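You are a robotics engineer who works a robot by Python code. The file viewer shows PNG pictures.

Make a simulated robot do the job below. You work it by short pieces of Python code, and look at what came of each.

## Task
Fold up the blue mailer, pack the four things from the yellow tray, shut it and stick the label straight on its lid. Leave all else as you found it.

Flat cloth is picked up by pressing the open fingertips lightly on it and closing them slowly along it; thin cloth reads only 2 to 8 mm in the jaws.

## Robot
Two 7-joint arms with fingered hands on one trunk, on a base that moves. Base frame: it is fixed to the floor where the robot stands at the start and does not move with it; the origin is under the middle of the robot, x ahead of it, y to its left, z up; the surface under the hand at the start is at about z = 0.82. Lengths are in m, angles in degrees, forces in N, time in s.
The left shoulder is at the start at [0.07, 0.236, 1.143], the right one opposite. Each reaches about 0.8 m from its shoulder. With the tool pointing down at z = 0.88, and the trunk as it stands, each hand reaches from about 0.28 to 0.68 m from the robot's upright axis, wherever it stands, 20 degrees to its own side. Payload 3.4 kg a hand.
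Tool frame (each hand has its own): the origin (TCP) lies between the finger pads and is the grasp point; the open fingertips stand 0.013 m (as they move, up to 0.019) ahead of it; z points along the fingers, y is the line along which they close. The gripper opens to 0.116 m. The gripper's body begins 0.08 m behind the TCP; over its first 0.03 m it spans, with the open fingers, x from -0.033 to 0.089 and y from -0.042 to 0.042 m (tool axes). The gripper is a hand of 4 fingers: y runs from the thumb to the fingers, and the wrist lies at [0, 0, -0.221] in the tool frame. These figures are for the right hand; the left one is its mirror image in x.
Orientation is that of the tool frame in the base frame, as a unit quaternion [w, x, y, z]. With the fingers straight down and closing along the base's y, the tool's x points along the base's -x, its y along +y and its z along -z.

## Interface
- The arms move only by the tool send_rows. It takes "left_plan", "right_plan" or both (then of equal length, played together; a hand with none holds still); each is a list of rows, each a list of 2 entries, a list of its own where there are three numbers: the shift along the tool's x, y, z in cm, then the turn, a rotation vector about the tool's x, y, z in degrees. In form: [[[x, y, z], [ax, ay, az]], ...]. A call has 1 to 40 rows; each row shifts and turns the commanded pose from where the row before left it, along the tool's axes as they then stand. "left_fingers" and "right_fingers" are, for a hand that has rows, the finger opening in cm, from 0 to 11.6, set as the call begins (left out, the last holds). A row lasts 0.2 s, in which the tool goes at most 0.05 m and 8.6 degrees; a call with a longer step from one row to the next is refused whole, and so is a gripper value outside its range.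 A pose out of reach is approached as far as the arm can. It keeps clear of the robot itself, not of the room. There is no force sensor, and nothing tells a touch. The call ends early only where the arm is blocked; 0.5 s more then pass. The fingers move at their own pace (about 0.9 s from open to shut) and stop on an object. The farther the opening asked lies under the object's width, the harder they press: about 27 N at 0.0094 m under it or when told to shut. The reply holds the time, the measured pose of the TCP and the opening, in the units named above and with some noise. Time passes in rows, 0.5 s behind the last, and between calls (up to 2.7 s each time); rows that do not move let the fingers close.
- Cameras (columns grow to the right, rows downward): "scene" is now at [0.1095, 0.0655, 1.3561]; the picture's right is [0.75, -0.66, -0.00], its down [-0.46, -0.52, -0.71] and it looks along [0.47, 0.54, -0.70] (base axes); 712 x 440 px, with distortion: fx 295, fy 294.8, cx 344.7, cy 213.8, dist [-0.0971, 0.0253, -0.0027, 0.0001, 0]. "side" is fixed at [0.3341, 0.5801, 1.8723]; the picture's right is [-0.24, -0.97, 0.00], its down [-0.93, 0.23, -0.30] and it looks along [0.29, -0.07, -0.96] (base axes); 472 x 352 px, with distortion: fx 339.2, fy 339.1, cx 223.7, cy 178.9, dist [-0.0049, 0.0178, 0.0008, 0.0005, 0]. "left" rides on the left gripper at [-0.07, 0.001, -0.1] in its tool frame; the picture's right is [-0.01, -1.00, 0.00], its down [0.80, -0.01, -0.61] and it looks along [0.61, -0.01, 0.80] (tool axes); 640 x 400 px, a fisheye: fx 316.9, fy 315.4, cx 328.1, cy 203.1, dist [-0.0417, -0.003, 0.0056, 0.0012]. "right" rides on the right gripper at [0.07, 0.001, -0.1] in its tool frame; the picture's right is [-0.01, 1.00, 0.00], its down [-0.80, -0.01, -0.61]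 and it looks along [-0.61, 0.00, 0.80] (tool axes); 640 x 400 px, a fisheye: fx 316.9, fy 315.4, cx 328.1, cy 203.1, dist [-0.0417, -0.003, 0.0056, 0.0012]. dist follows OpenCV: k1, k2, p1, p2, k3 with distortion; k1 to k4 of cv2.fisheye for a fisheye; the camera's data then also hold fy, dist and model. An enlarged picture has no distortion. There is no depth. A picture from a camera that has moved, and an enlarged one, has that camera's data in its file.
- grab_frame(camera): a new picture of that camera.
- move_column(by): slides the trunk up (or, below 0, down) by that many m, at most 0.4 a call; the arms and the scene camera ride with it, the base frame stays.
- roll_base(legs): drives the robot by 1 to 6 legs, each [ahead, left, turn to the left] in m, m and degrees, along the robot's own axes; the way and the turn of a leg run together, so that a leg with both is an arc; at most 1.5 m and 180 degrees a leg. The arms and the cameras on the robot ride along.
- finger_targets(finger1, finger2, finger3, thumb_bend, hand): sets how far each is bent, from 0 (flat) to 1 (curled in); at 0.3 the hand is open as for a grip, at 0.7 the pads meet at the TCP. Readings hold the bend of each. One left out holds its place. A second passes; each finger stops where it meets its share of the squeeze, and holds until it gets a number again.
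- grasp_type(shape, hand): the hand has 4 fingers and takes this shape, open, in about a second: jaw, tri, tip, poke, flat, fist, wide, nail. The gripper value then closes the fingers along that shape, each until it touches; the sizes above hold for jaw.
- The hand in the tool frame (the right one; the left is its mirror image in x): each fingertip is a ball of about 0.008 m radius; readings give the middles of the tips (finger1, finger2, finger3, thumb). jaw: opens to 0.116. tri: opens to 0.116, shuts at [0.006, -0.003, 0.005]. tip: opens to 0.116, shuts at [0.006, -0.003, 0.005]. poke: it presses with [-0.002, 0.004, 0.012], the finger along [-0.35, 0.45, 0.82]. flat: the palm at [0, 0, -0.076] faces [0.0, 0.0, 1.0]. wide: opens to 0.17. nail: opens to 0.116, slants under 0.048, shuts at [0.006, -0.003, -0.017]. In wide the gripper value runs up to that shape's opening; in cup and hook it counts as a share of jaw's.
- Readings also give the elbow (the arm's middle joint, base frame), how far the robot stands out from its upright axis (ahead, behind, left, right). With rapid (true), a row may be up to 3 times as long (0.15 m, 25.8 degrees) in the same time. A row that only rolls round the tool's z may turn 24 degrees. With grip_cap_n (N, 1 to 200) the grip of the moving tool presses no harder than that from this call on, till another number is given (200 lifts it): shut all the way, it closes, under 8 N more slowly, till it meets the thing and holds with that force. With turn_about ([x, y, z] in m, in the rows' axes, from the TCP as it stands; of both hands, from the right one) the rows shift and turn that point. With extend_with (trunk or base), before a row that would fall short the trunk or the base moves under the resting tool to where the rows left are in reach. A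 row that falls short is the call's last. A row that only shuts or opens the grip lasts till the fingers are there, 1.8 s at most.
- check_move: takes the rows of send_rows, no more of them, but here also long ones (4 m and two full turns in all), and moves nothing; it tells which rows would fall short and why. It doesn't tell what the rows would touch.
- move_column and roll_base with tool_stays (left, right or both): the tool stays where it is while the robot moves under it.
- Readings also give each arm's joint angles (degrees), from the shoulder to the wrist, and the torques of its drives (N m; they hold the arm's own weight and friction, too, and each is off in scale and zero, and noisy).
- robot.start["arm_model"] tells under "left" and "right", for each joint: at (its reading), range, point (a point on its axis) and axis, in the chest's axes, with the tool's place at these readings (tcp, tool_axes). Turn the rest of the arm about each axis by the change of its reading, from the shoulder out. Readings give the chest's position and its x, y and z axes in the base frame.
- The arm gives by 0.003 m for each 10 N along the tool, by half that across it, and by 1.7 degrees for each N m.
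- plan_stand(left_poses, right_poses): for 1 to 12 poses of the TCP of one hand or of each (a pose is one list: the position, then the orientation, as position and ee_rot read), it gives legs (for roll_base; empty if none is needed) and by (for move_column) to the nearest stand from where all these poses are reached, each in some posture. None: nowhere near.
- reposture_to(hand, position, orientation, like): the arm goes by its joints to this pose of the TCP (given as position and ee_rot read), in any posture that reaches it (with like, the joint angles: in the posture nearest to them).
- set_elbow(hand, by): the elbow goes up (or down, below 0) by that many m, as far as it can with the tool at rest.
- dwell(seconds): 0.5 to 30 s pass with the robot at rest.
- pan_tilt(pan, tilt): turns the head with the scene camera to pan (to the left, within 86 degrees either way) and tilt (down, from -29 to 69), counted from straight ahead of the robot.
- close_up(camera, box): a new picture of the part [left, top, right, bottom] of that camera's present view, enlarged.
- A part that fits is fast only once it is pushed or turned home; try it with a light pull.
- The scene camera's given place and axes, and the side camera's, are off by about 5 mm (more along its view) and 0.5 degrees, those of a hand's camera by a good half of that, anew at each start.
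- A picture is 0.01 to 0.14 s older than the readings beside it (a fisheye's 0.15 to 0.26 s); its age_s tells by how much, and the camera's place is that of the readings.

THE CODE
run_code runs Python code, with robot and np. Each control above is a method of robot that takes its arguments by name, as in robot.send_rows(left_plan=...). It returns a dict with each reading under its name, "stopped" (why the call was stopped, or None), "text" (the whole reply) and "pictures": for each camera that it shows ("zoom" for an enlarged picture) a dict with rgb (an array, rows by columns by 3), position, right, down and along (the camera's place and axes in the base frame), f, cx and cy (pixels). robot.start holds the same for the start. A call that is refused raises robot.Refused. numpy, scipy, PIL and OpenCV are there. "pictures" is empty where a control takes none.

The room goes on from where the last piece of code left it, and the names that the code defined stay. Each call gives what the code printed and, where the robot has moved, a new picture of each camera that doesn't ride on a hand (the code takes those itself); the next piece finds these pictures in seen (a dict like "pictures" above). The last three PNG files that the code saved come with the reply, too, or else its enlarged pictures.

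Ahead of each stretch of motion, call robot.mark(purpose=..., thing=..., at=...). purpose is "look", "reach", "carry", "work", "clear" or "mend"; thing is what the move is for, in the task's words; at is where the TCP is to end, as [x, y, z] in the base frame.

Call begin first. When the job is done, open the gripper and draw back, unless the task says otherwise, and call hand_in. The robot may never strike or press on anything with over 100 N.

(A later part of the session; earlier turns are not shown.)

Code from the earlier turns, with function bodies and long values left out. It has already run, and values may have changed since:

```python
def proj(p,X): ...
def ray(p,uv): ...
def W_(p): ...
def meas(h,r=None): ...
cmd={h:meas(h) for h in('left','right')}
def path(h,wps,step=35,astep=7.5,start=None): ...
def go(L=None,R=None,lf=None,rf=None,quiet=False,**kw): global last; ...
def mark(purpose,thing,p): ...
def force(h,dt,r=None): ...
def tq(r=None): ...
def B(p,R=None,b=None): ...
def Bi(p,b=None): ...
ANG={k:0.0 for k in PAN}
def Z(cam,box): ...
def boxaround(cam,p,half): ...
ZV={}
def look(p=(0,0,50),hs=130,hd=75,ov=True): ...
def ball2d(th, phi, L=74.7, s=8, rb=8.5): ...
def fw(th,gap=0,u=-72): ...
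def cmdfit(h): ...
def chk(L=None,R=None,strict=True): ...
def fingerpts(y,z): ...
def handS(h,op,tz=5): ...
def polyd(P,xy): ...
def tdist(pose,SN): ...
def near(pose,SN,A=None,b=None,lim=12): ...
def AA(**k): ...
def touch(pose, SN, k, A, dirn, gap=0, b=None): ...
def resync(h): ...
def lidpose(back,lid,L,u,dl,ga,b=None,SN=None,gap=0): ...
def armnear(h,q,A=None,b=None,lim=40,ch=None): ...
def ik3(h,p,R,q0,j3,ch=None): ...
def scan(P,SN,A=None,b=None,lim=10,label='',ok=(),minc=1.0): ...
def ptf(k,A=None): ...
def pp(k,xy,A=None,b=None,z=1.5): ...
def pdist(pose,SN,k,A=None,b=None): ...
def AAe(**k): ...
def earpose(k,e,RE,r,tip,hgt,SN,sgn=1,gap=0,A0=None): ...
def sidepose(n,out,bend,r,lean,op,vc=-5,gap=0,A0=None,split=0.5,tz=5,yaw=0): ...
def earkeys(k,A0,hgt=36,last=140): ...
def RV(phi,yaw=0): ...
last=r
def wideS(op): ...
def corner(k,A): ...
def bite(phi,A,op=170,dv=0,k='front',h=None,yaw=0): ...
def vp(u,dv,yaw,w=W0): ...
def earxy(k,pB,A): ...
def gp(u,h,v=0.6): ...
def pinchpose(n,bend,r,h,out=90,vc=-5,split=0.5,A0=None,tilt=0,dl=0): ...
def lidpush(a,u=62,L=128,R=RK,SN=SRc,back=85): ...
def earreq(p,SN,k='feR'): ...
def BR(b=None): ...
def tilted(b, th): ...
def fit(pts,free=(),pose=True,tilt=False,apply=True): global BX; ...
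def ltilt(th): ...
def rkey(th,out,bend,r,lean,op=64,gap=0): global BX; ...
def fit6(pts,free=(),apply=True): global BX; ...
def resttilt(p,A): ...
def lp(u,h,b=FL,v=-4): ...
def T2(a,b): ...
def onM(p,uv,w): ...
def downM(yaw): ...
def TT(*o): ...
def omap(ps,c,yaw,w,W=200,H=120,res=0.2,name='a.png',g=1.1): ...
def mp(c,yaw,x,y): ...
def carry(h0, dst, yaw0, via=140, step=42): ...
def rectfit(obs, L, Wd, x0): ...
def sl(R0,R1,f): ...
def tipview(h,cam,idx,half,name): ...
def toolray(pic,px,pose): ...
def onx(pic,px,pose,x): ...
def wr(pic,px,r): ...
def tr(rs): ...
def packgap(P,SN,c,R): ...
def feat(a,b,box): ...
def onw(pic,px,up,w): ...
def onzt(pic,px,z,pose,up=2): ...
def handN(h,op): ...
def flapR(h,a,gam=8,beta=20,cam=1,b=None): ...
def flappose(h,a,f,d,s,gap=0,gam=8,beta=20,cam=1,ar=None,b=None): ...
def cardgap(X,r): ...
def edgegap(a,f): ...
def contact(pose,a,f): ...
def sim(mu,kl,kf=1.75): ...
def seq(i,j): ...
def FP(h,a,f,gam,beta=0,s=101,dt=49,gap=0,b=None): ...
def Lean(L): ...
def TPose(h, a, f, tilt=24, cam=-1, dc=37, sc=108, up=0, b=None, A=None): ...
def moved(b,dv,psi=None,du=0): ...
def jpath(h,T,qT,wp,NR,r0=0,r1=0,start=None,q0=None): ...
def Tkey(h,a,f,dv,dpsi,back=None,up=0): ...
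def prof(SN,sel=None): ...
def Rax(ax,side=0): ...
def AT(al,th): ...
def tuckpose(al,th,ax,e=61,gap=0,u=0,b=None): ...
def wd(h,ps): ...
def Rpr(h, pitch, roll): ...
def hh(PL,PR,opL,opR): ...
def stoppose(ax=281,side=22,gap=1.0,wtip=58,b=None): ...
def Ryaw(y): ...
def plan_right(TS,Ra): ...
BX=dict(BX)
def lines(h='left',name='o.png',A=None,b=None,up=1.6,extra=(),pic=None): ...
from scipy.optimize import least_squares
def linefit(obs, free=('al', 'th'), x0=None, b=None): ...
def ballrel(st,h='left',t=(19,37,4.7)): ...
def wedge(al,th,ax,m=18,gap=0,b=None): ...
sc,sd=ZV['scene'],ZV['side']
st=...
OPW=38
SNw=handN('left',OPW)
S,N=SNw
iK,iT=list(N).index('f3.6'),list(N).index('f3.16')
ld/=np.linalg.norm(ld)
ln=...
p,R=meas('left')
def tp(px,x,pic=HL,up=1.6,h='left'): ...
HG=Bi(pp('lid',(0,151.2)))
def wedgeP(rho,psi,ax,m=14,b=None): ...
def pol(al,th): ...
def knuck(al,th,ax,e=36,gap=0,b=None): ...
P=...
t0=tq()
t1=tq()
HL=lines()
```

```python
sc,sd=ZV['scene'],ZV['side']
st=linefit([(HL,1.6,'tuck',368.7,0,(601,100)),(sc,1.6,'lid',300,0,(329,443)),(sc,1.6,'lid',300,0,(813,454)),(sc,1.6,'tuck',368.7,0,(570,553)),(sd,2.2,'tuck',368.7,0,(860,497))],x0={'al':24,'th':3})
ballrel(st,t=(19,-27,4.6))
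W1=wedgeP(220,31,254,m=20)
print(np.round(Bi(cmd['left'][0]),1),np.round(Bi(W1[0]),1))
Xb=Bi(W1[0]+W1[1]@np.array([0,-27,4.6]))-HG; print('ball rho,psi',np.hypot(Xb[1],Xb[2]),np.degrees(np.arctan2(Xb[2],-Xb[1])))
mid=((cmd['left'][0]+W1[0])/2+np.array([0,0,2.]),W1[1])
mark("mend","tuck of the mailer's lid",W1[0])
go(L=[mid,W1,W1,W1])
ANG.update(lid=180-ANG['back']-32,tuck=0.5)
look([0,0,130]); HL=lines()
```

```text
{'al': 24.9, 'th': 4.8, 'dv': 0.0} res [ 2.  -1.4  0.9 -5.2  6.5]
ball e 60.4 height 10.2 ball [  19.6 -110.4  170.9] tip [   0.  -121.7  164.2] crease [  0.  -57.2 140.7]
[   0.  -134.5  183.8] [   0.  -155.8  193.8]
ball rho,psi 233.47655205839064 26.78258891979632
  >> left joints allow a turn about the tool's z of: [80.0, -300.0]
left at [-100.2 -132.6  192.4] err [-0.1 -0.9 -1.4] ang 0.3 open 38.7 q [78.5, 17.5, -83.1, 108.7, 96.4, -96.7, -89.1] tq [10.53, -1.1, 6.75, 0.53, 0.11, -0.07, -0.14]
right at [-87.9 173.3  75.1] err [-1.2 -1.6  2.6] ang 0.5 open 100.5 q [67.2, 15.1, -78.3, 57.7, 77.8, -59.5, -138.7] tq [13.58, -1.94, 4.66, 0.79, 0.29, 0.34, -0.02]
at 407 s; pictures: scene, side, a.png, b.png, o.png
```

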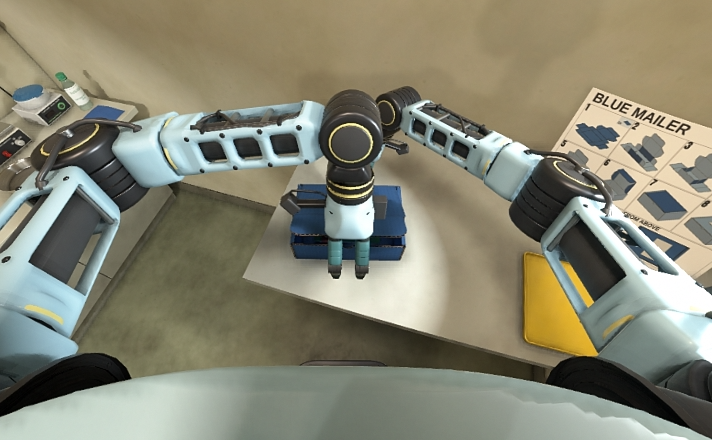

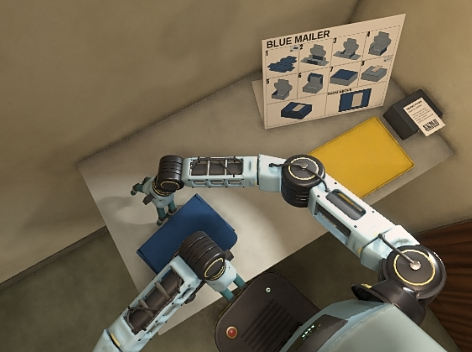

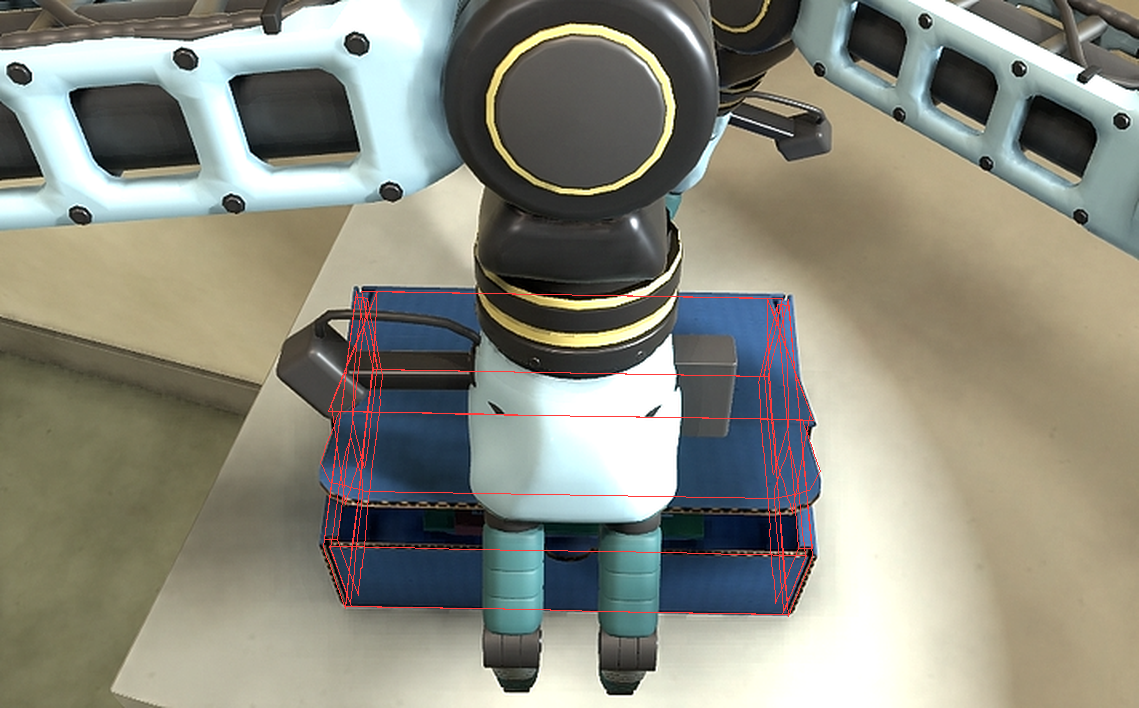

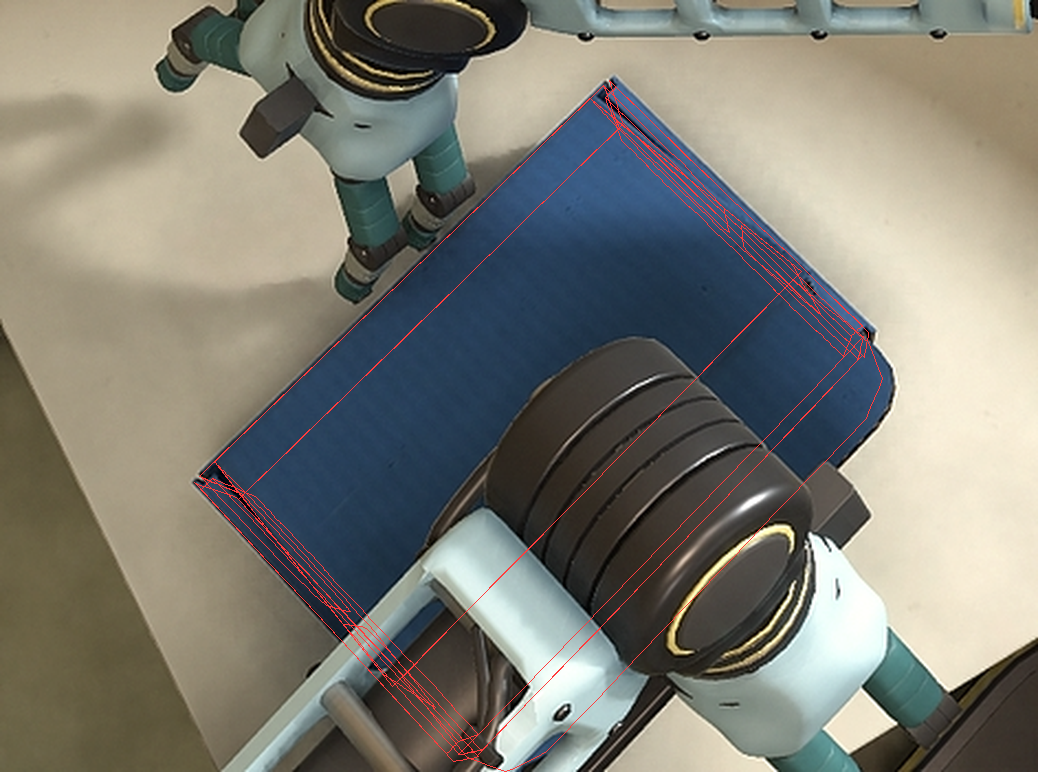

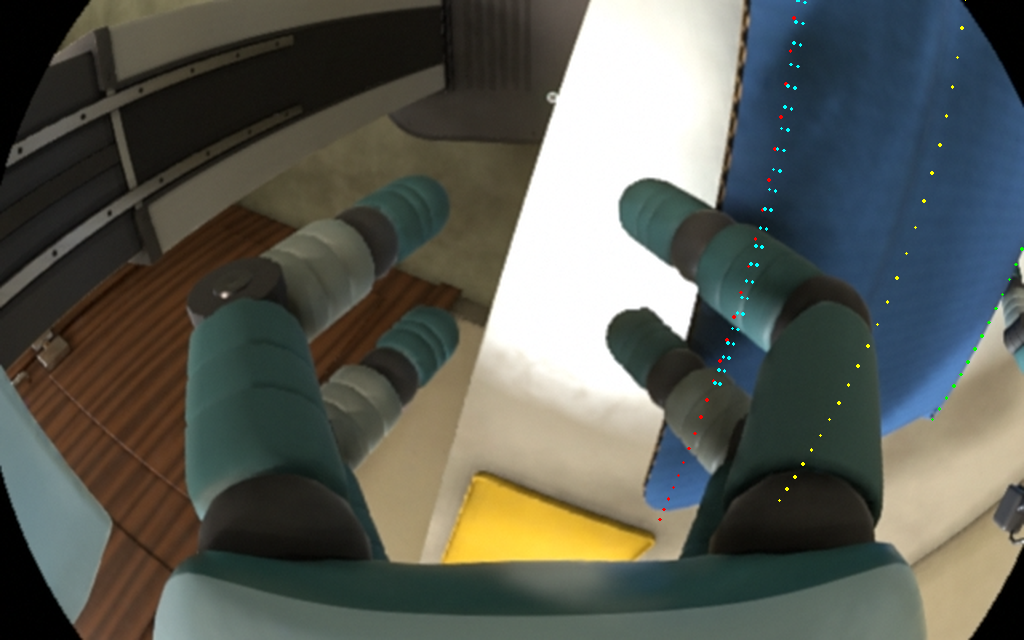

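```python
sc,sd=ZV['scene'],ZV['side']
st=linefit([(HL,1.6,'tuck',368.7,0,(740,100)),(HL,1.6,'lid',300,0,(915,150)),(sc,1.6,'lid',300,0,(816,425)),(sc,1.6,'tuck',368.7,0,(720,509)),(sd,2.2,'tuck',368.7,0,(860,443))],x0={'al':30,'th':1})
ballrel(st,t=(19,-27,4.6))
def edge_on_link(st):
    A1=AT(st['al'],st['th']); p,R=meas('left')
    q=(pp('tuck',(19,368.7),A1,None,0)-p)@R-np.array([0,S[iT,1],S[iT,2]])
    print('m %.1f off axis %.1f'%(q@ld,q@ln), 'rho,psi',np.round(pol(st['al'],st['th']),1))
edge_on_link(st)
```

```text
{'al': 29.4, 'th': 1.4, 'dv': 0.0} res [ 7.2  4.  -5.5 -8.8 -1.9]
ball e 84.9 height -11.8 ball [  19.  -132.   180.7] tip [   0.  -112.2  183.5] crease [  0.  -51.6 151.2]
m 16.1 off axis 12.1 rho,psi [217.5  29.4]
at 407 s; pictures: none, as the robot has not moved
```

```python
P=[wedgeP(r_,s_,254,m=15) for r_,s_ in [(216,28.8),(211,27.7),(206,26.3),(202,24.8),(198,23.2)]]
chk(L=P)
t0=tq()
mark("work","tuck of the mailer's lid",P[-1][0])
go(L=P+[P[-1]])
t1=tq()
for h in ('left','right'): print(h, force(h,t1[h]-t0[h]))
print(last['left_fingertips'],last['right_fingertips'])
ANG.update(lid=180-ANG['back']-37,tuck=48)
look([0,0,130]); HL=lines()
```

```text
5 rows: every row is in reach
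  >> left joints allow a turn about the tool's z of: [70.0, -300.0]
left at [ -99.2 -121.1  161.6] err [ 0.7  0.5 -0.4] ang 0.3 open 42.0 q [75.9, 17.5, -85.7, 105.9, 92.7, -94.5, -92.3] tq [11.05, -1.17, 6.27, 1.56, 0.12, 0.05, -0.08]
right at [-89.4 173.2  75.2] err [-2.7 -1.7  2.7] ang 0.5 open 100.6 q [67.1, 15.1, -78.4, 57.9, 77.7, -59.5, -138.6] tq [12.85, -1.16, 4.48, 1.54, 0.4, 0.27, 0.02]
left [-0.5  0.6  0.7]
right [0.2 0.7 0.1]
[[-0.0189, 0.0247, 0.0039], [0.0194, 0.0244, 0.0038], [0.0194, -0.029, 0.0052], [-0.0193, -0.0324, 0.0057]] [[0.0189, 0.0627, 0.0028], [-0.0192, 0.0587, 0.0051], [-0.0187, -0.058, 0.0048], [0.0181, -0.0577, 0.0052]]
at 410 s; pictures: scene, side, a.png, b.png, o.png
```

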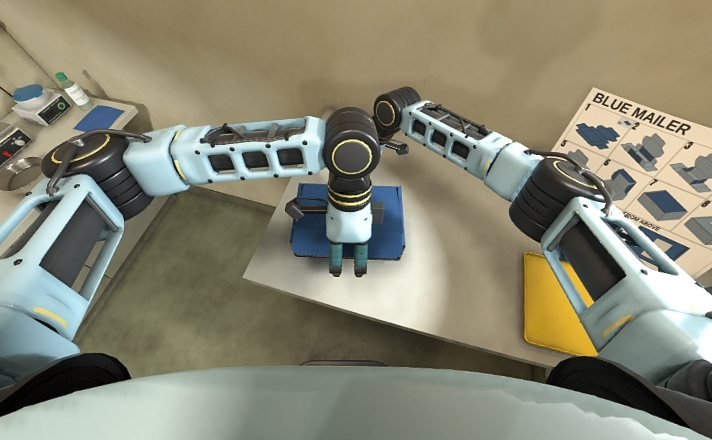

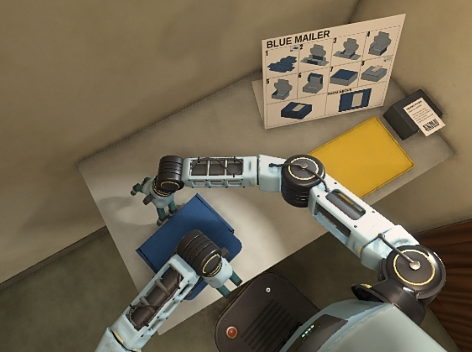

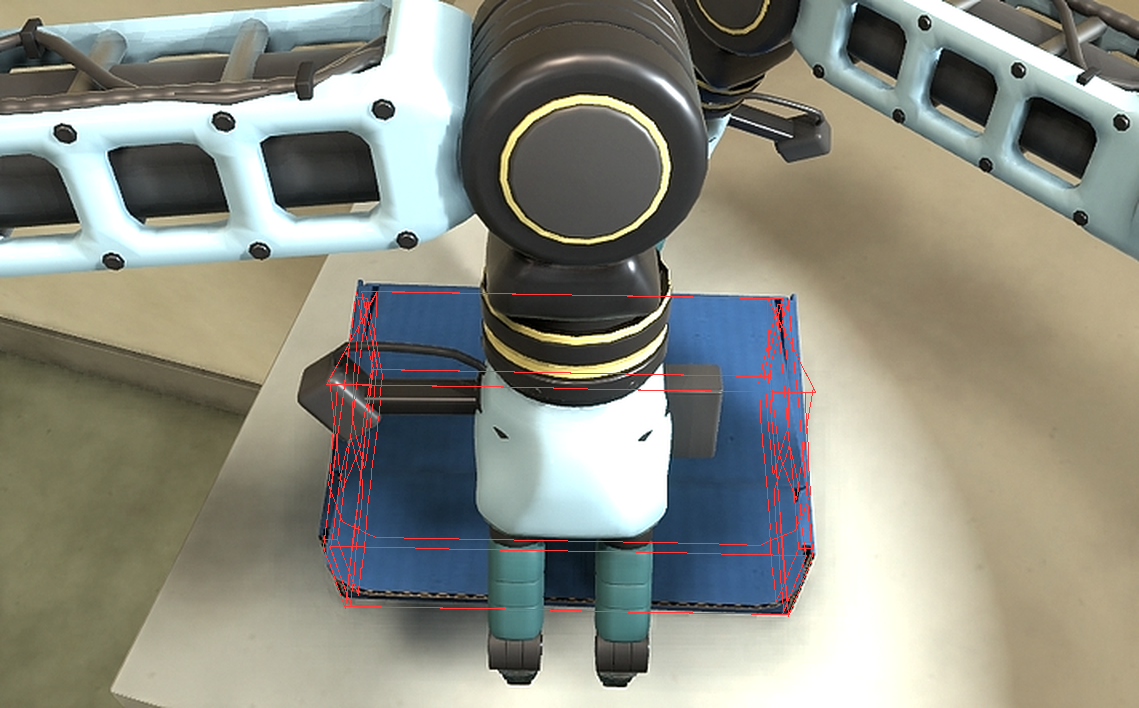

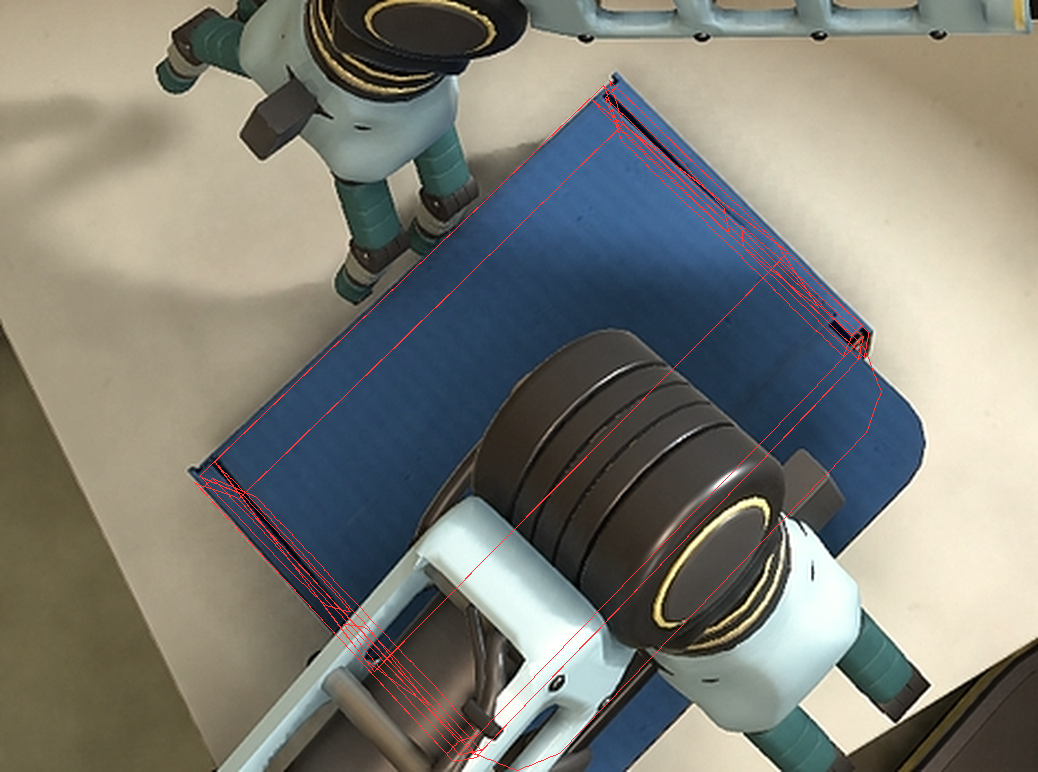

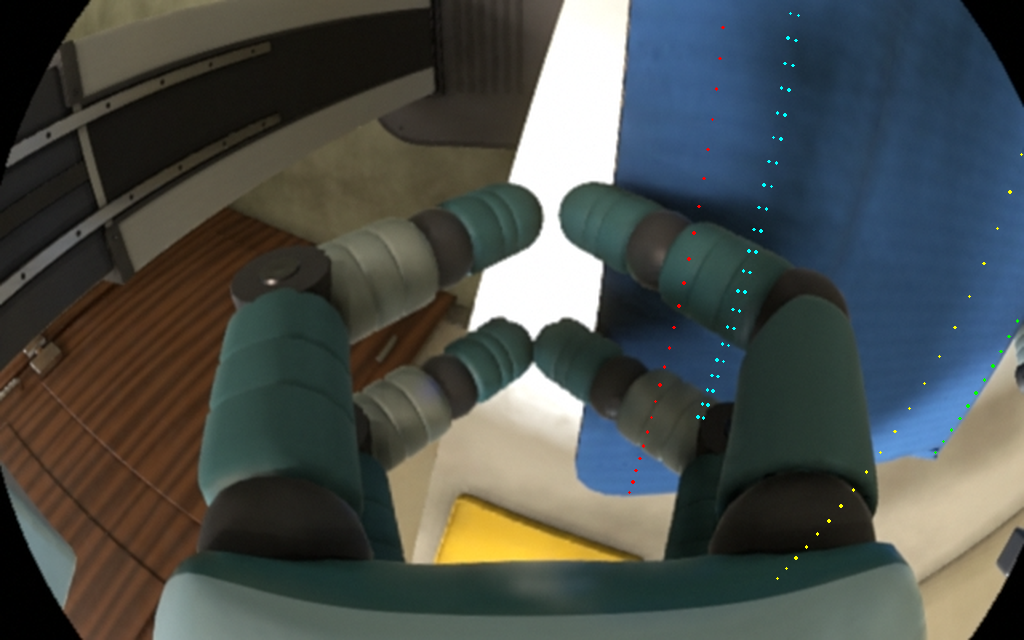

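```python
print(last['time_s'], last['text'][:600])
r=robot.dwell(seconds=0.5); last=r
print(r['time_s'],r['left_opening'],r['left_fingertips'],r['left_bend'],r['right_opening'],r['right_fingertips'])
HL=lines()
```

```text
409.2 time_s: 409.2
left_position: [0.3544, 0.5812, 0.9791]
left_ee_rot: [0.119, 0.865, -0.483, -0.067]
left_opening: 0.042
left_shape: jaw
left_bend: [0.59, 0.58, 0.55, 0.54]
left_fingertips: [[-0.0189, 0.0247, 0.0039], [0.0194, 0.0244, 0.0038], [0.0194, -0.029, 0.0052], [-0.0193, -0.0324, 0.0057]]
left_joint angles: [75.9, 17.5, -85.7, 105.9, 92.7, -94.5, -92.3]
left_joint torques: [11.05, -1.17, 6.27, 1.56, 0.12, 0.05, -0.08]
left_elbow: [0.2039, 0.8447, 1.1815]
right_position: [0.6063, 0.7337, 0.8927]
right_ee_rot: [-0.176, 0.846, -0.488, -0.121]
right_opening: 0.1006
right_shape: wide
right_ben
410.2 0.0413 [[-0.019, 0.0274, 0.0043], [0.0187, 0.0273, 0.0046], [0.0188, -0.0272, 0.0047], [-0.0193, -0.0324, 0.0057]] [0.57, 0.57, 0.57, 0.55] 0.1004 [[0.0191, 0.0588, 0.004], [-0.0187, 0.0579, 0.0048], [-0.0187, -0.058, 0.0048], [0.0181, -0.0577, 0.0052]]
at 410 s; pictures: scene, side, o.png
```

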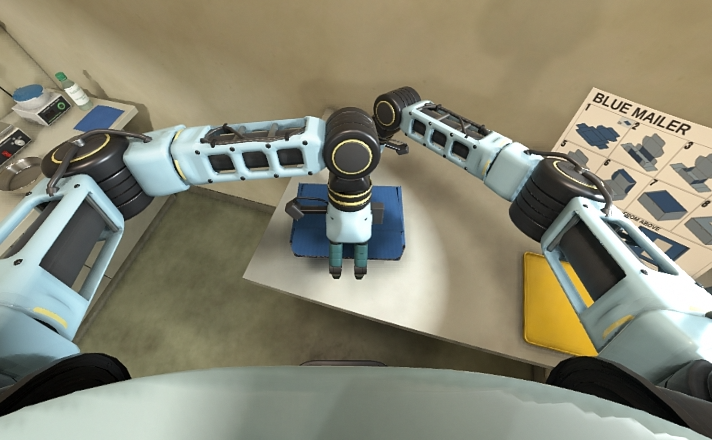

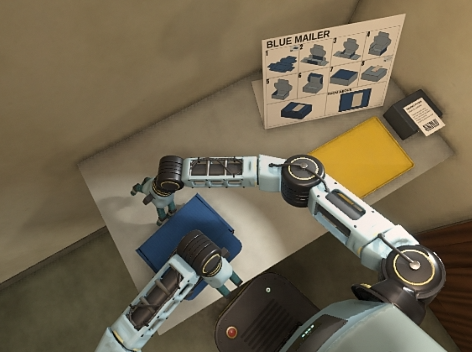

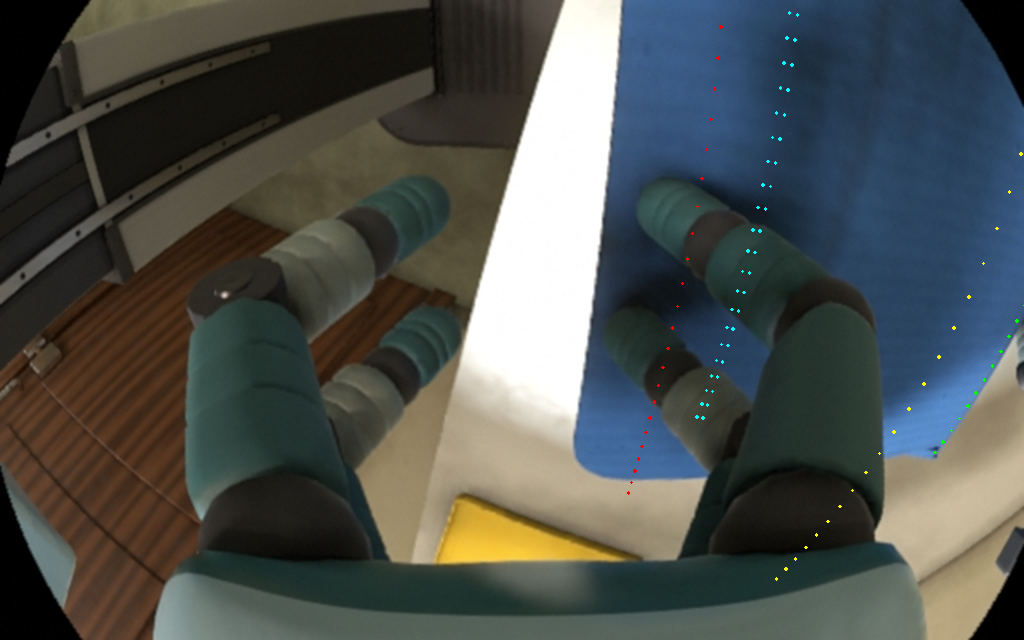

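```python
ANG.update(lid=180-ANG['back']-16,tuck=5)
look([0,0,80],ov=False)
```

```text
at 410 s; pictures: a.png, b.png
```

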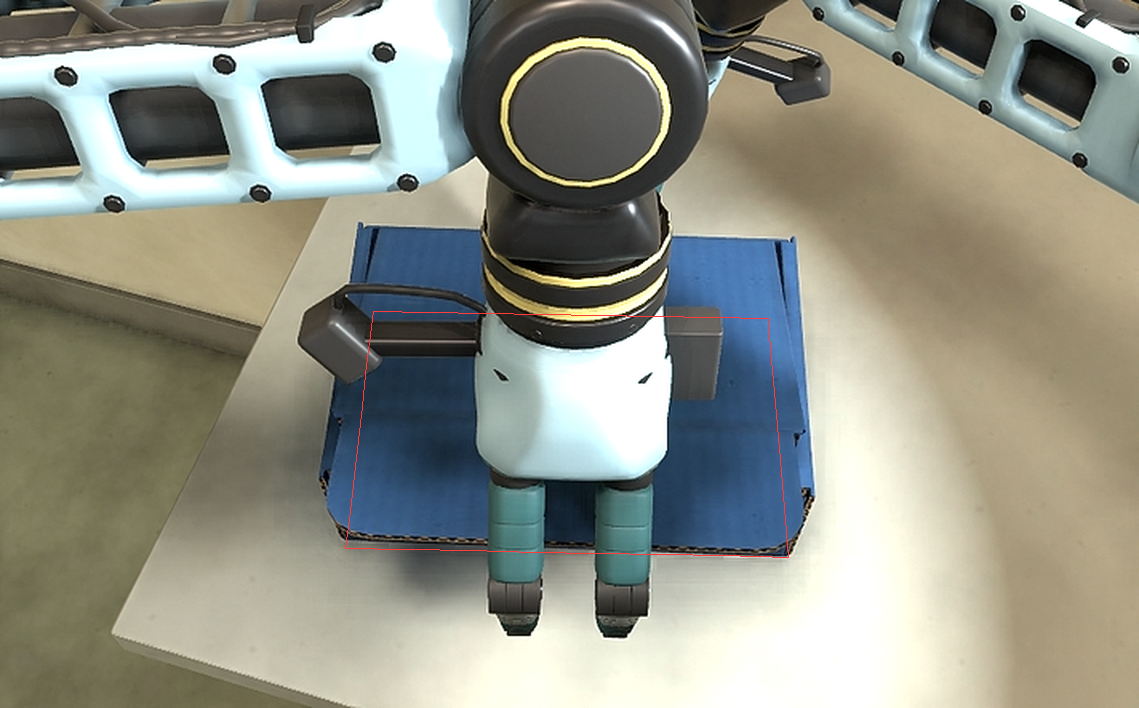

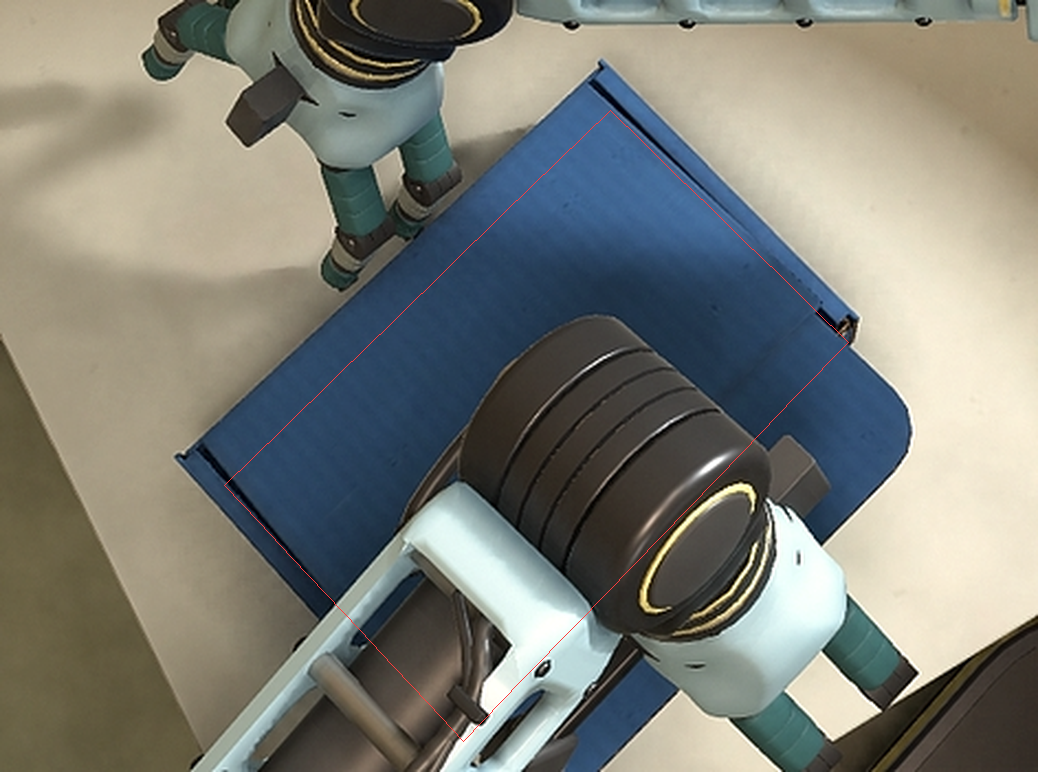

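```python
pts=[('scene','lid',(-106.7,300),(333,417)),('scene','lid',(106.7,300),(804,432)),
('scene','outL',(-193,77),(359,224)),('scene','outR',(193,77),(794,237)),('scene','outL',(-193,-77),(319,478)),('scene','outR',(193,-77),(815,496)),
('scene','lid',(-106.7,151.2),(379,227)),('scene','lid',(106.7,151.2),(775,239)),('scene','tuck',(0,368.7),(568,545)),
('side','lid',(106.7,300),(823,307)),
('side','outR',(193,77),(603,61)),('side','outL',(-193,77),(176,457)),('side','outR',(193,-77),(858,319)),
('side','lid',(106.7,151.2),(588,83)),('side','lid',(-106.7,151.2),(205,445))]
fit(pts,('lid','back','tuck'),True)
print(BX,180-ANG['back']-ANG['lid'])
HL=lines()
```

```text
c [-95.   26.8   0. ] psi -2.5 th 0.0 {'lid': 70.2, 'back': 91.6, 'tuck': 3.0} res [1.4 0.5 2.5 2.1 2.8 1.3 3.3 3.2 1.5 2.  1.8 0.9 1.9 1.6 1.5]
{'psi': np.float64(-2.451137570800766), 'th': 0, 'c': array([-95.0325,  26.8424,   0.    ])} 18.15464791579538
at 410 s; pictures: o.png
```

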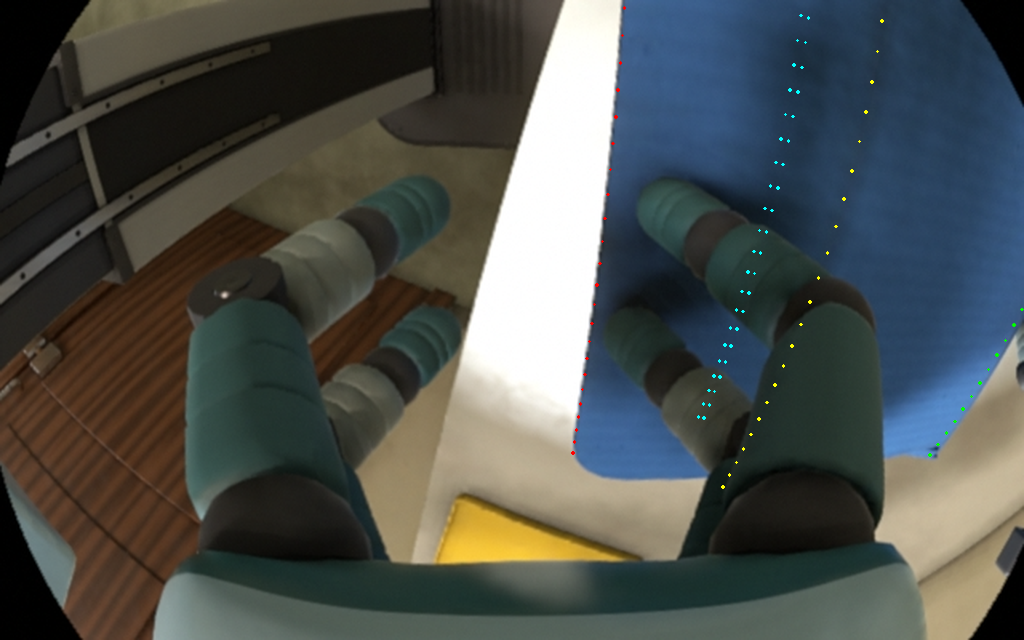

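```python
BX=dict(BX); BX['c']=BX['c']+np.array([-1.5,0,0])
OPT=90
SNt=handN('left',OPT)
ballF=np.array([0,OPT/2+8,4.5])
Wc=Bi(pp('front',(0,-150.7),None,None,0)); print('wall corner',Wc)
def alcam(th):
    for al in np.arange(-1,40,0.1):
        A=AT(al,th); a=Bi(pp('tuck',(0,300),A,None,3)); n=Bi(pp('tuck',(0,300),A,None,0))-a; n/=3
        if (a-Wc)@n>=0: return al
print([(t,round(alcam(t),1)) for t in (0,15,30,45,60,70,80,85,90,95)])
def padpose(al,th,ax,e,gap=0,b=None):
    A=AT(al,th)
    q=pp('tuck',(0,300+e),A,b,0); n=q-pp('tuck',(0,300+e),A,b,3); n/=3
    _,R=B([0,0,0],Rax(ax),b)
    ps=(q+n*9-R@ballF,R)
    d=pdist(ps,SNt,'tuck',A,b); d=d[0] if isinstance(d,tuple) else d
    return (ps[0]+n*(gap-d),R),A
KF=[(30,3,276,57),(20,4,278,57),(10,4,280,57),(0.6,5,282,57),(0.8,20,286,56),(1.5,35,292,54.5),(2.5,50,298,53),(5,63,303,52),(10,74,305,51),(16,82,304,50),(22,88,302,49),(28,93,300,48),(33,99,298,47),(33,106,297,46),(31,110,296,45),(26,110,296,45),(22,108,296,45)]
for al,th,ax,e in KF:
    ps,A=padpose(al,th,ax,e)
    print(al,th,ax,np.round(Bi(ps[0]),1)[1:],'tip',np.round(Bi(pp('tuck',(0,368.7),A,None,0)),1)[1:],near(ps,SNt,A,lim=14),round(wd('left',ps)),'minw',round(min((ps[0]+SNt[0][:,:3]@ps[1].T)[:,2]-SNt[0][:,3])))
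```

```text
wall corner [  0.     -78.1745  76.1834]
[(0, np.float64(0.4)), (15, np.float64(0.8)), (30, np.float64(1.2)), (45, np.float64(1.8)), (60, np.float64(3.0)), (70, np.float64(4.4)), (80, np.float64(7.3)), (85, np.float64(10.0)), (90, np.float64(14.2)), (95, np.float64(20.0))]
30 3 276 [-48.1 197.7] tip [-115.6  183.6] {'tuck': (-1.5, 'f1.nail')} 408 minw 176
20 4 278 [-65.6 166.6] tip [-131.6  147.9] {'tuck': (-1.5, 'f1.nail')} 389 minw 143
10 4 280 [-76.7 134. ] tip [-140.9  111.2] {'tuck': (-1.5, 'f1.nail')} 379 minw 109
0.6 5 282 [-81.8 101.2] tip [-143.6   74.5] {'tuck': (-1.1, 'f1.nail')} 378 minw 74
0.8 20 286 [-82.   90.4] tip [-140.3   57.6] {'lid': (12.6, 'f3.16'), 'tuck': (0.0, 'f1.nail')} 371 minw 59
1.5 35 292 [-78.7  83.3] tip [-133.    43.9] {'lid': (9.7, 'f3.16'), 'tuck': (0.0, 'f1.nail')} 363 minw 46
2.5 50 298 [-73.3  79.7] tip [-122.3   33.5] {'lid': (9.7, 'f3.16'), 'tuck': (0.0, 'f1.16')} 358 minw 38
5 63 303 [-68.4  83.5] tip [-112.1   32.2] {'lid': (13.6, 'f3.16'), 'tuck': (0.0, 'f1.16')} 353 minw 37
10 74 305 [-63.2  95.1] tip [-104.2   41.4] {'tuck': (0.0, 'f1.16')} 350 minw 48
16 82 304 [-57.2 109.4] tip [-98.5  55.5] {'front': (12.1, 'f1.16'), 'tuck': (0.0, 'f1.16')} 349 minw 63
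22 88 302 [-50.5 123.6] tip [-93.4  70.3] {'front': (13.0, 'f1.16'), 'tuck': (-0.0, 'f1.16')} 351 minw 78
28 93 300 [-43.2 137.6] tip [-87.9  84.9] {'tuck': (0.0, 'f1.16')} 356 minw 94
33 99 298 [-34.4 147.7] tip [-80.3  95.6] {'tuck': (0.0, 'f1.16')} 364 minw 106
33 106 297 [-28.6 144.7] tip [-72.5  92.5] {'tuck': (-0.0, 'f2.16')} 371 minw 103
31 110 296 [-26.2 138.3] tip [-68.3  86.2] {'tuck': (-0.0, 'f1.16')} 376 minw 98
26 110 296 [-28.6 125.4] tip [-68.6  73.7] {'front': (8.9, 'f1.nail'), 'tuck': (-0.0, 'f2.16')} 378 minw 85
22 108 296 [-31.3 115.5] tip [-70.4  64. ] {'front': (0.1, 'f2.nail'), 'tuck': (-0.0, 'f2.16')} 378 minw 75
at 410 s; pictures: none, as the robot has not moved
```

```python
KF=[(30,3,274,57),(20,4,277,57),(10,4,280,57),(0.6,5,282,57),(0.8,20,286,56),(1.3,35,292,54.5),(2.2,52,298,53),(5,68,304,52),(10,80,307,51),(16,87,306,50),(22,92,303,49),(28,96,300,48),(33,101,298,47),(33,106,297,46),(31,110,296,45),(26,110,296,45)]
SNs=handN('right',0); Ss,Ns=SNs
def stop2(ax=274,side=12,wtip=58,gap=0.5):
    A=AT(15,0)
    def gaps(ps):
        X=np.array([Bi(x) for x in ps[0]+Ss[:,:3]@ps[1].T]); c=Bi(pp('back',(0,151.2),A,None,0))
        out=[]
        for f in ('f1.','f2.'):
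            idx=[i for i,n in enumerate(Ns) if n.startswith(f) and not n.endswith('nail')]
            out.append(min(np.hypot(X[i,1]-c[1],X[i,2]-c[2]-0.7)-Ss[i,3] for i in idx))
        return np.array(out)
    def mk(x): 
        R=Ryaw(x[1])@Rax(ax,side)
        return B(np.array([0,x[0],wtip])-R@np.array([0,8,4.7]),R)
    r=least_squares(lambda x:gaps(mk(x))-gap,[106,0],diff_step=None)
    print(r.x,r.fun); return mk(r.x)
TS=stop2()
print(np.round(Bi(TS[0]),1),round(wd('right',TS)),near(TS,SNs,AT(35,0),lim=20),near(TS,SNs,AT(0,0),lim=20))
print([hh([padpose(*k)[0]],[TS],OPT,0)[0] for k in KF])
H1,_=padpose(40,0,270,57,gap=3)
print(np.round(Bi(cmd['left'][0]),1),np.round(Bi(H1[0]),1))
PL=path('left',[(B([0,-122,200]),B([0,0,0],Rax(252))[1],40),(B([0,-92,236]),B([0,0,0],Rax(256))[1],45),(B([0,-55,243]),B([0,0,0],Rax(264))[1],45),H1+(35,)])
print([near(x,SNt,AT(38,0),lim=12) for x in PL])
PRr=[(cmd['right'][0]+(TS[0]+BR()@np.array([0,3,0])-cmd['right'][0])*f,sl(cmd['right'][1],TS[1],f)) for f in (0,0.1,0.4,0.7,1.0)]
print(len(PL),hh(PL,(PRr+[PRr[-1]]*9)[:len(PL)],OPT,0))
```

```text
[105.0512  11.9191] [0. 0.]
[ -0.5 112.8  63.1] 550 {'back': (0.9, 'f2.10'), 'lid': (0.5, 'f2.9')} {'back': (0.9, 'f2.10'), 'lid': (0.9, 'f2.9')}
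[45, 67, 81, 81, 81, 78, 73, 69, 68, 64, 55, 46, 37, 33, 31, 35]
[   3.  -148.4  162. ] [ -0.  -21.2 224.9]
[{'tuck': (-9.1, 'f3.9')}, {'tuck': (-8.3, 'f3.14')}, {'tuck': (5.7, 'th.16')}, {}, {}, {}, {'tuck': (10.5, 'f1.nail')}, {'tuck': (7.3, 'f1.nail')}]
8 [118, 110, 96, 77, 58, 42, 27, 14]
at 410 s; pictures: none, as the robot has not moved
```

```python
HG=Bi(pp('lid',(0,151.2)))
def polar(ps,t):
    X=Bi(ps[0]+ps[1]@np.array(t))-HG
    return round(np.hypot(X[1],X[2])),round(np.degrees(np.arctan2(X[2],-X[1])),1)
PL=path('left',[(B([0,-118,198]),B([0,0,0],Rax(252))[1],30),(B([0,-82,228]),B([0,0,0],Rax(256))[1],30),(B([0,-52,232]),B([0,0,0],Rax(266))[1],30)])
for x in [cmd['left']]+PL: print(np.round(Bi(x[0]))[1:],'back38',polar(x,[0,-27,4.6]),'back90',polar(x,[0,-53,4.6]),'front',polar(x,[0,53,4.6]))
PRr=[(cmd['right'][0]+(TS[0]+BR()@np.array([0,3,0])-cmd['right'][0])*f,sl(cmd['right'][1],TS[1],f)) for f in (0,0.05,0.25,0.5,0.75,1.0)]
n=max(len(PL),len(PRr))+1
PL2=(PL+[PL[-1]]*9)[:n]; PR2=(PRr+[PRr[-1]]*9)[:n]
print(hh(PL2,PR2,OPT,0),hh(PL2,PR2,OPT,100)); chk(L=PL2,R=PR2)
```

```text
[-148.  162.] back38 (211, np.float64(20.4)) back90 (185, np.float64(21.0)) front (291, np.float64(19.2))
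[-133.  180.] back38 (204, np.float64(26.5)) back90 (178, np.float64(27.9)) front (283, np.float64(23.8))
[-118.  198.] back38 (200, np.float64(32.9)) back90 (175, np.float64(35.1)) front (278, np.float64(28.7))
[-100.  213.] back38 (194, np.float64(39.8)) back90 (171, np.float64(43.4)) front (269, np.float64(32.9))
[-82. 228.] back38 (192, np.float64(47.0)) back90 (171, np.float64(51.8)) front (263, np.float64(37.5))
[-67. 230.] back38 (185, np.float64(51.5)) back90 (166, np.float64(57.6)) front (250, np.float64(39.0))
[-52. 232.] back38 (179, np.float64(56.3)) back90 (164, np.float64(63.5)) front (236, np.float64(40.8))
[116, 106, 92, 71, 56, 40, 40] [116, 106, 92, 71, 56, 40, 40]
7 rows: every row is in reach
at 410 s; pictures: scene, side
```

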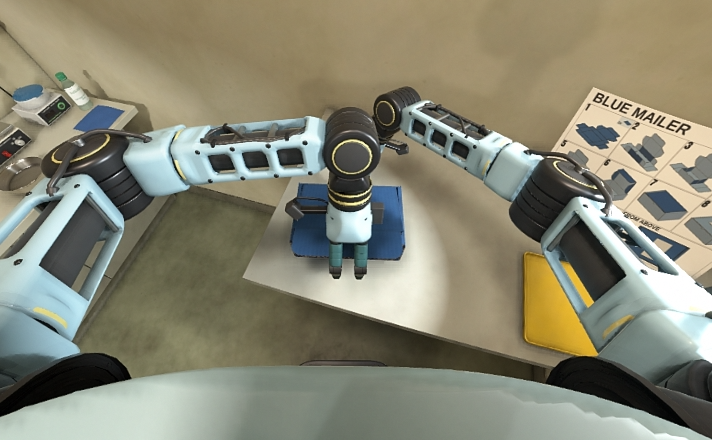

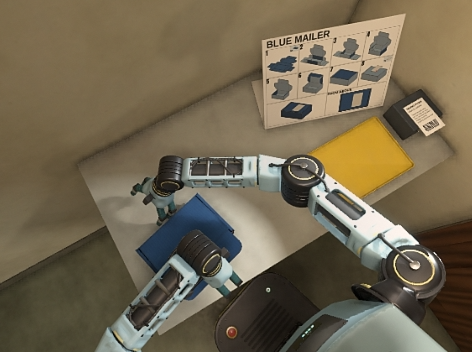

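```python
PRr=[(cmd['right'][0]+(TS[0]+BR()@np.array([0,3,0])-cmd['right'][0])*f,sl(cmd['right'][1],TS[1],max(f,0))) for f in (-0.08,-0.08,0.05,0.33,0.66,1.0)]
PR2=(PRr+[PRr[-1]]*9)[:n]
mark("mend","tuck of the mailer's lid",PL[-1][0])
go(L=PL2,R=PR2,lf=OPT,rf=0)
print(last['left_fingertips'],last['right_fingertips'])
ANG.update(lid=180-ANG['back']-33,tuck=1)
look([0,20,110]); HL=lines()
```

```text
>> left joints allow a turn about the tool's z of: [70.0, -270.0]
  >> right joints allow a turn about the tool's z of: [320.0, -20.0]
left at [-97.7 -23.4 232.8] err [1.1 1.7 0.8] ang 0.2 open 90.3 q [86.4, 14.9, -81.4, 94.8, 91.0, -98.8, -102.1] tq [11.97, -0.63, 7.3, 0.59, -0.1, 0.03, -0.07]
right at [-94.6 140.9  66.6] err [-2.5 -1.6  3.5] ang 0.5 open 45.9 q [69.8, 8.1, -81.6, 51.3, 79.0, -71.3, -148.5] tq [13.96, -1.52, 4.14, 1.16, 0.28, 0.23, 0.02]
[[-0.0191, 0.0531, 0.005], [0.019, 0.0527, 0.0051], [0.0193, -0.053, 0.0033], [-0.0188, -0.0528, 0.005]] [[0.0184, 0.0313, 0.0052], [-0.0181, 0.0278, 0.0039], [-0.0192, -0.0325, 0.005], [0.0182, -0.0316, 0.0047]]
at 414 s; pictures: scene, side, a.png, b.png, o.png
```

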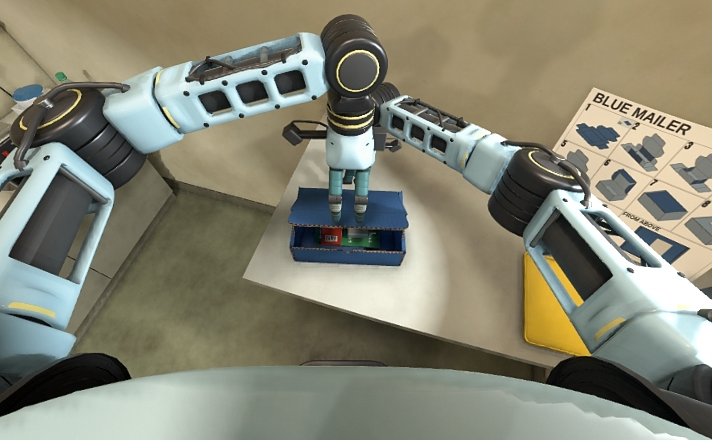

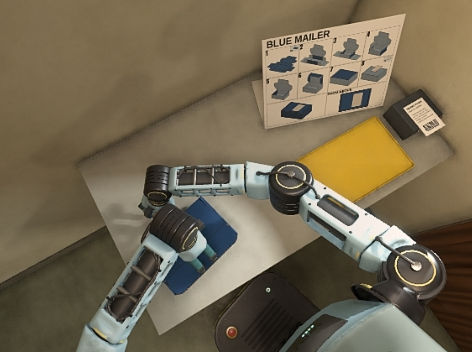

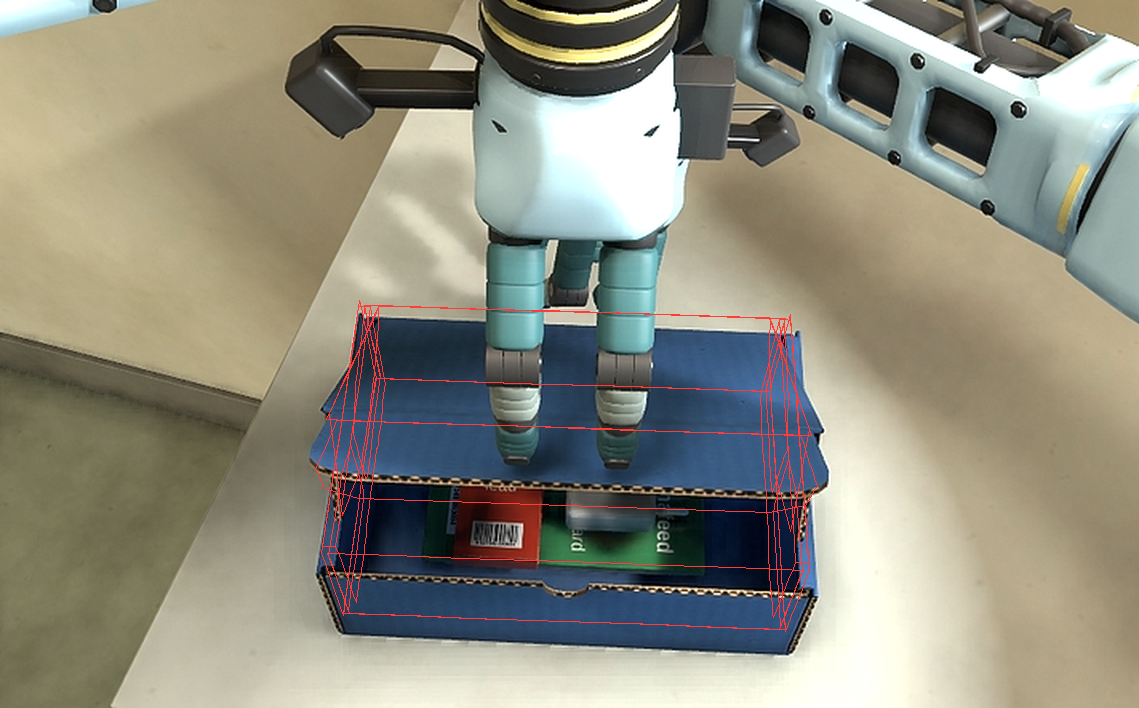

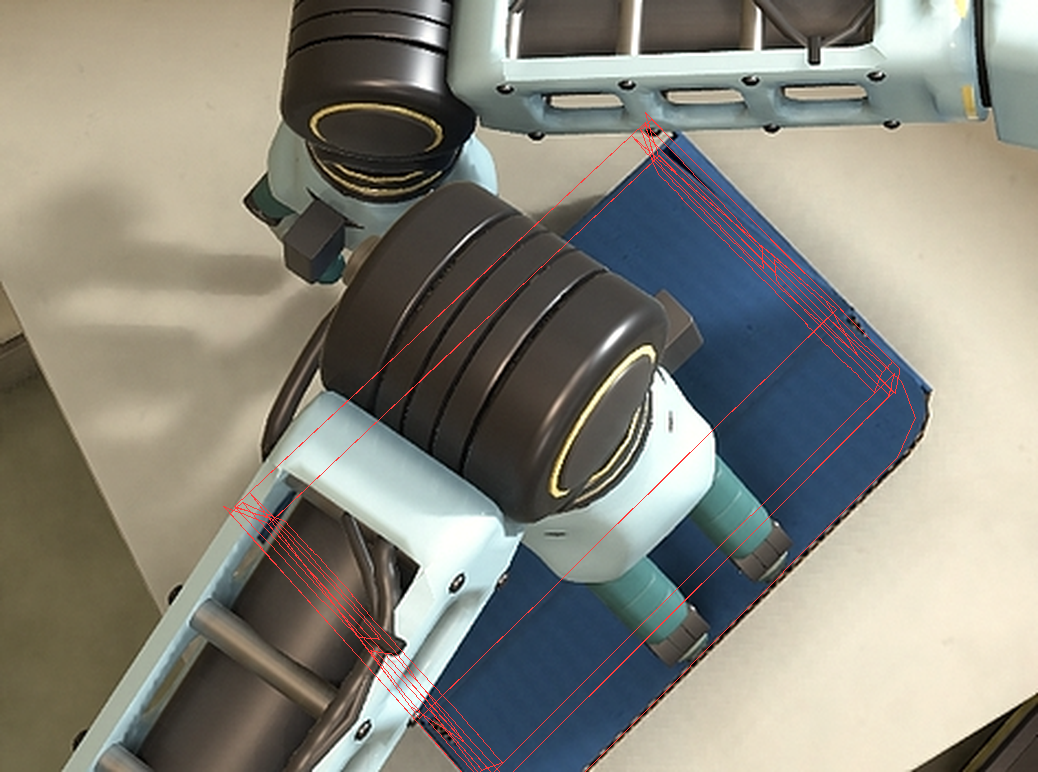

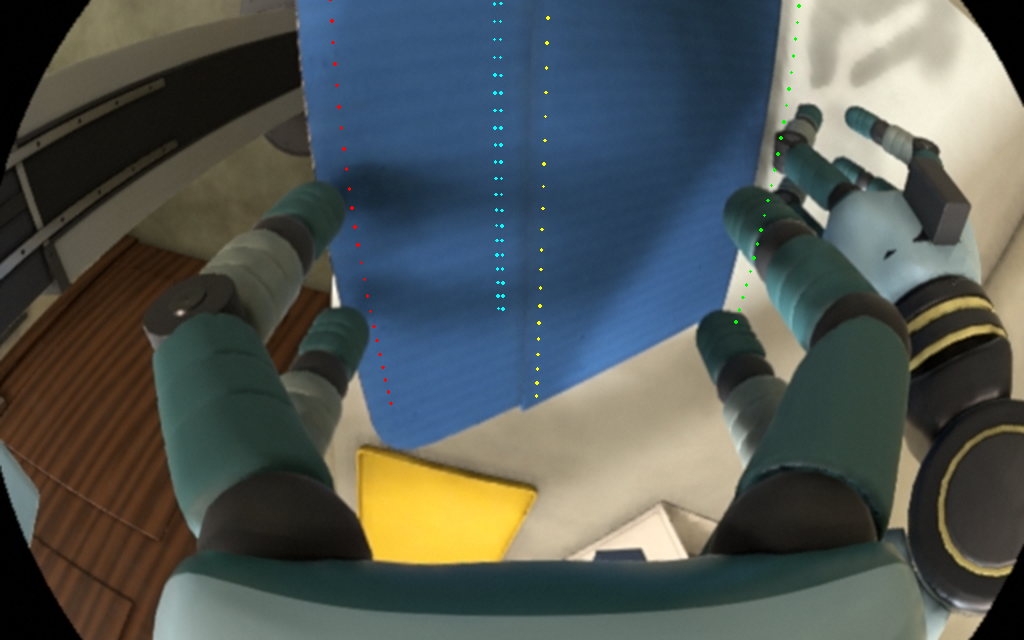

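```python
r=robot.dwell(seconds=1.0); last=r
print(r['right_opening'],r['right_fingertips'])
look([0,0,110],ov=False)
```

```text
0.0 [[0.0188, 0.0075, 0.0052], [-0.0187, 0.0054, 0.0035], [-0.0187, -0.0057, 0.0039], [0.018, -0.0028, 0.0034]]
at 415 s; pictures: scene, side, a.png, b.png
```

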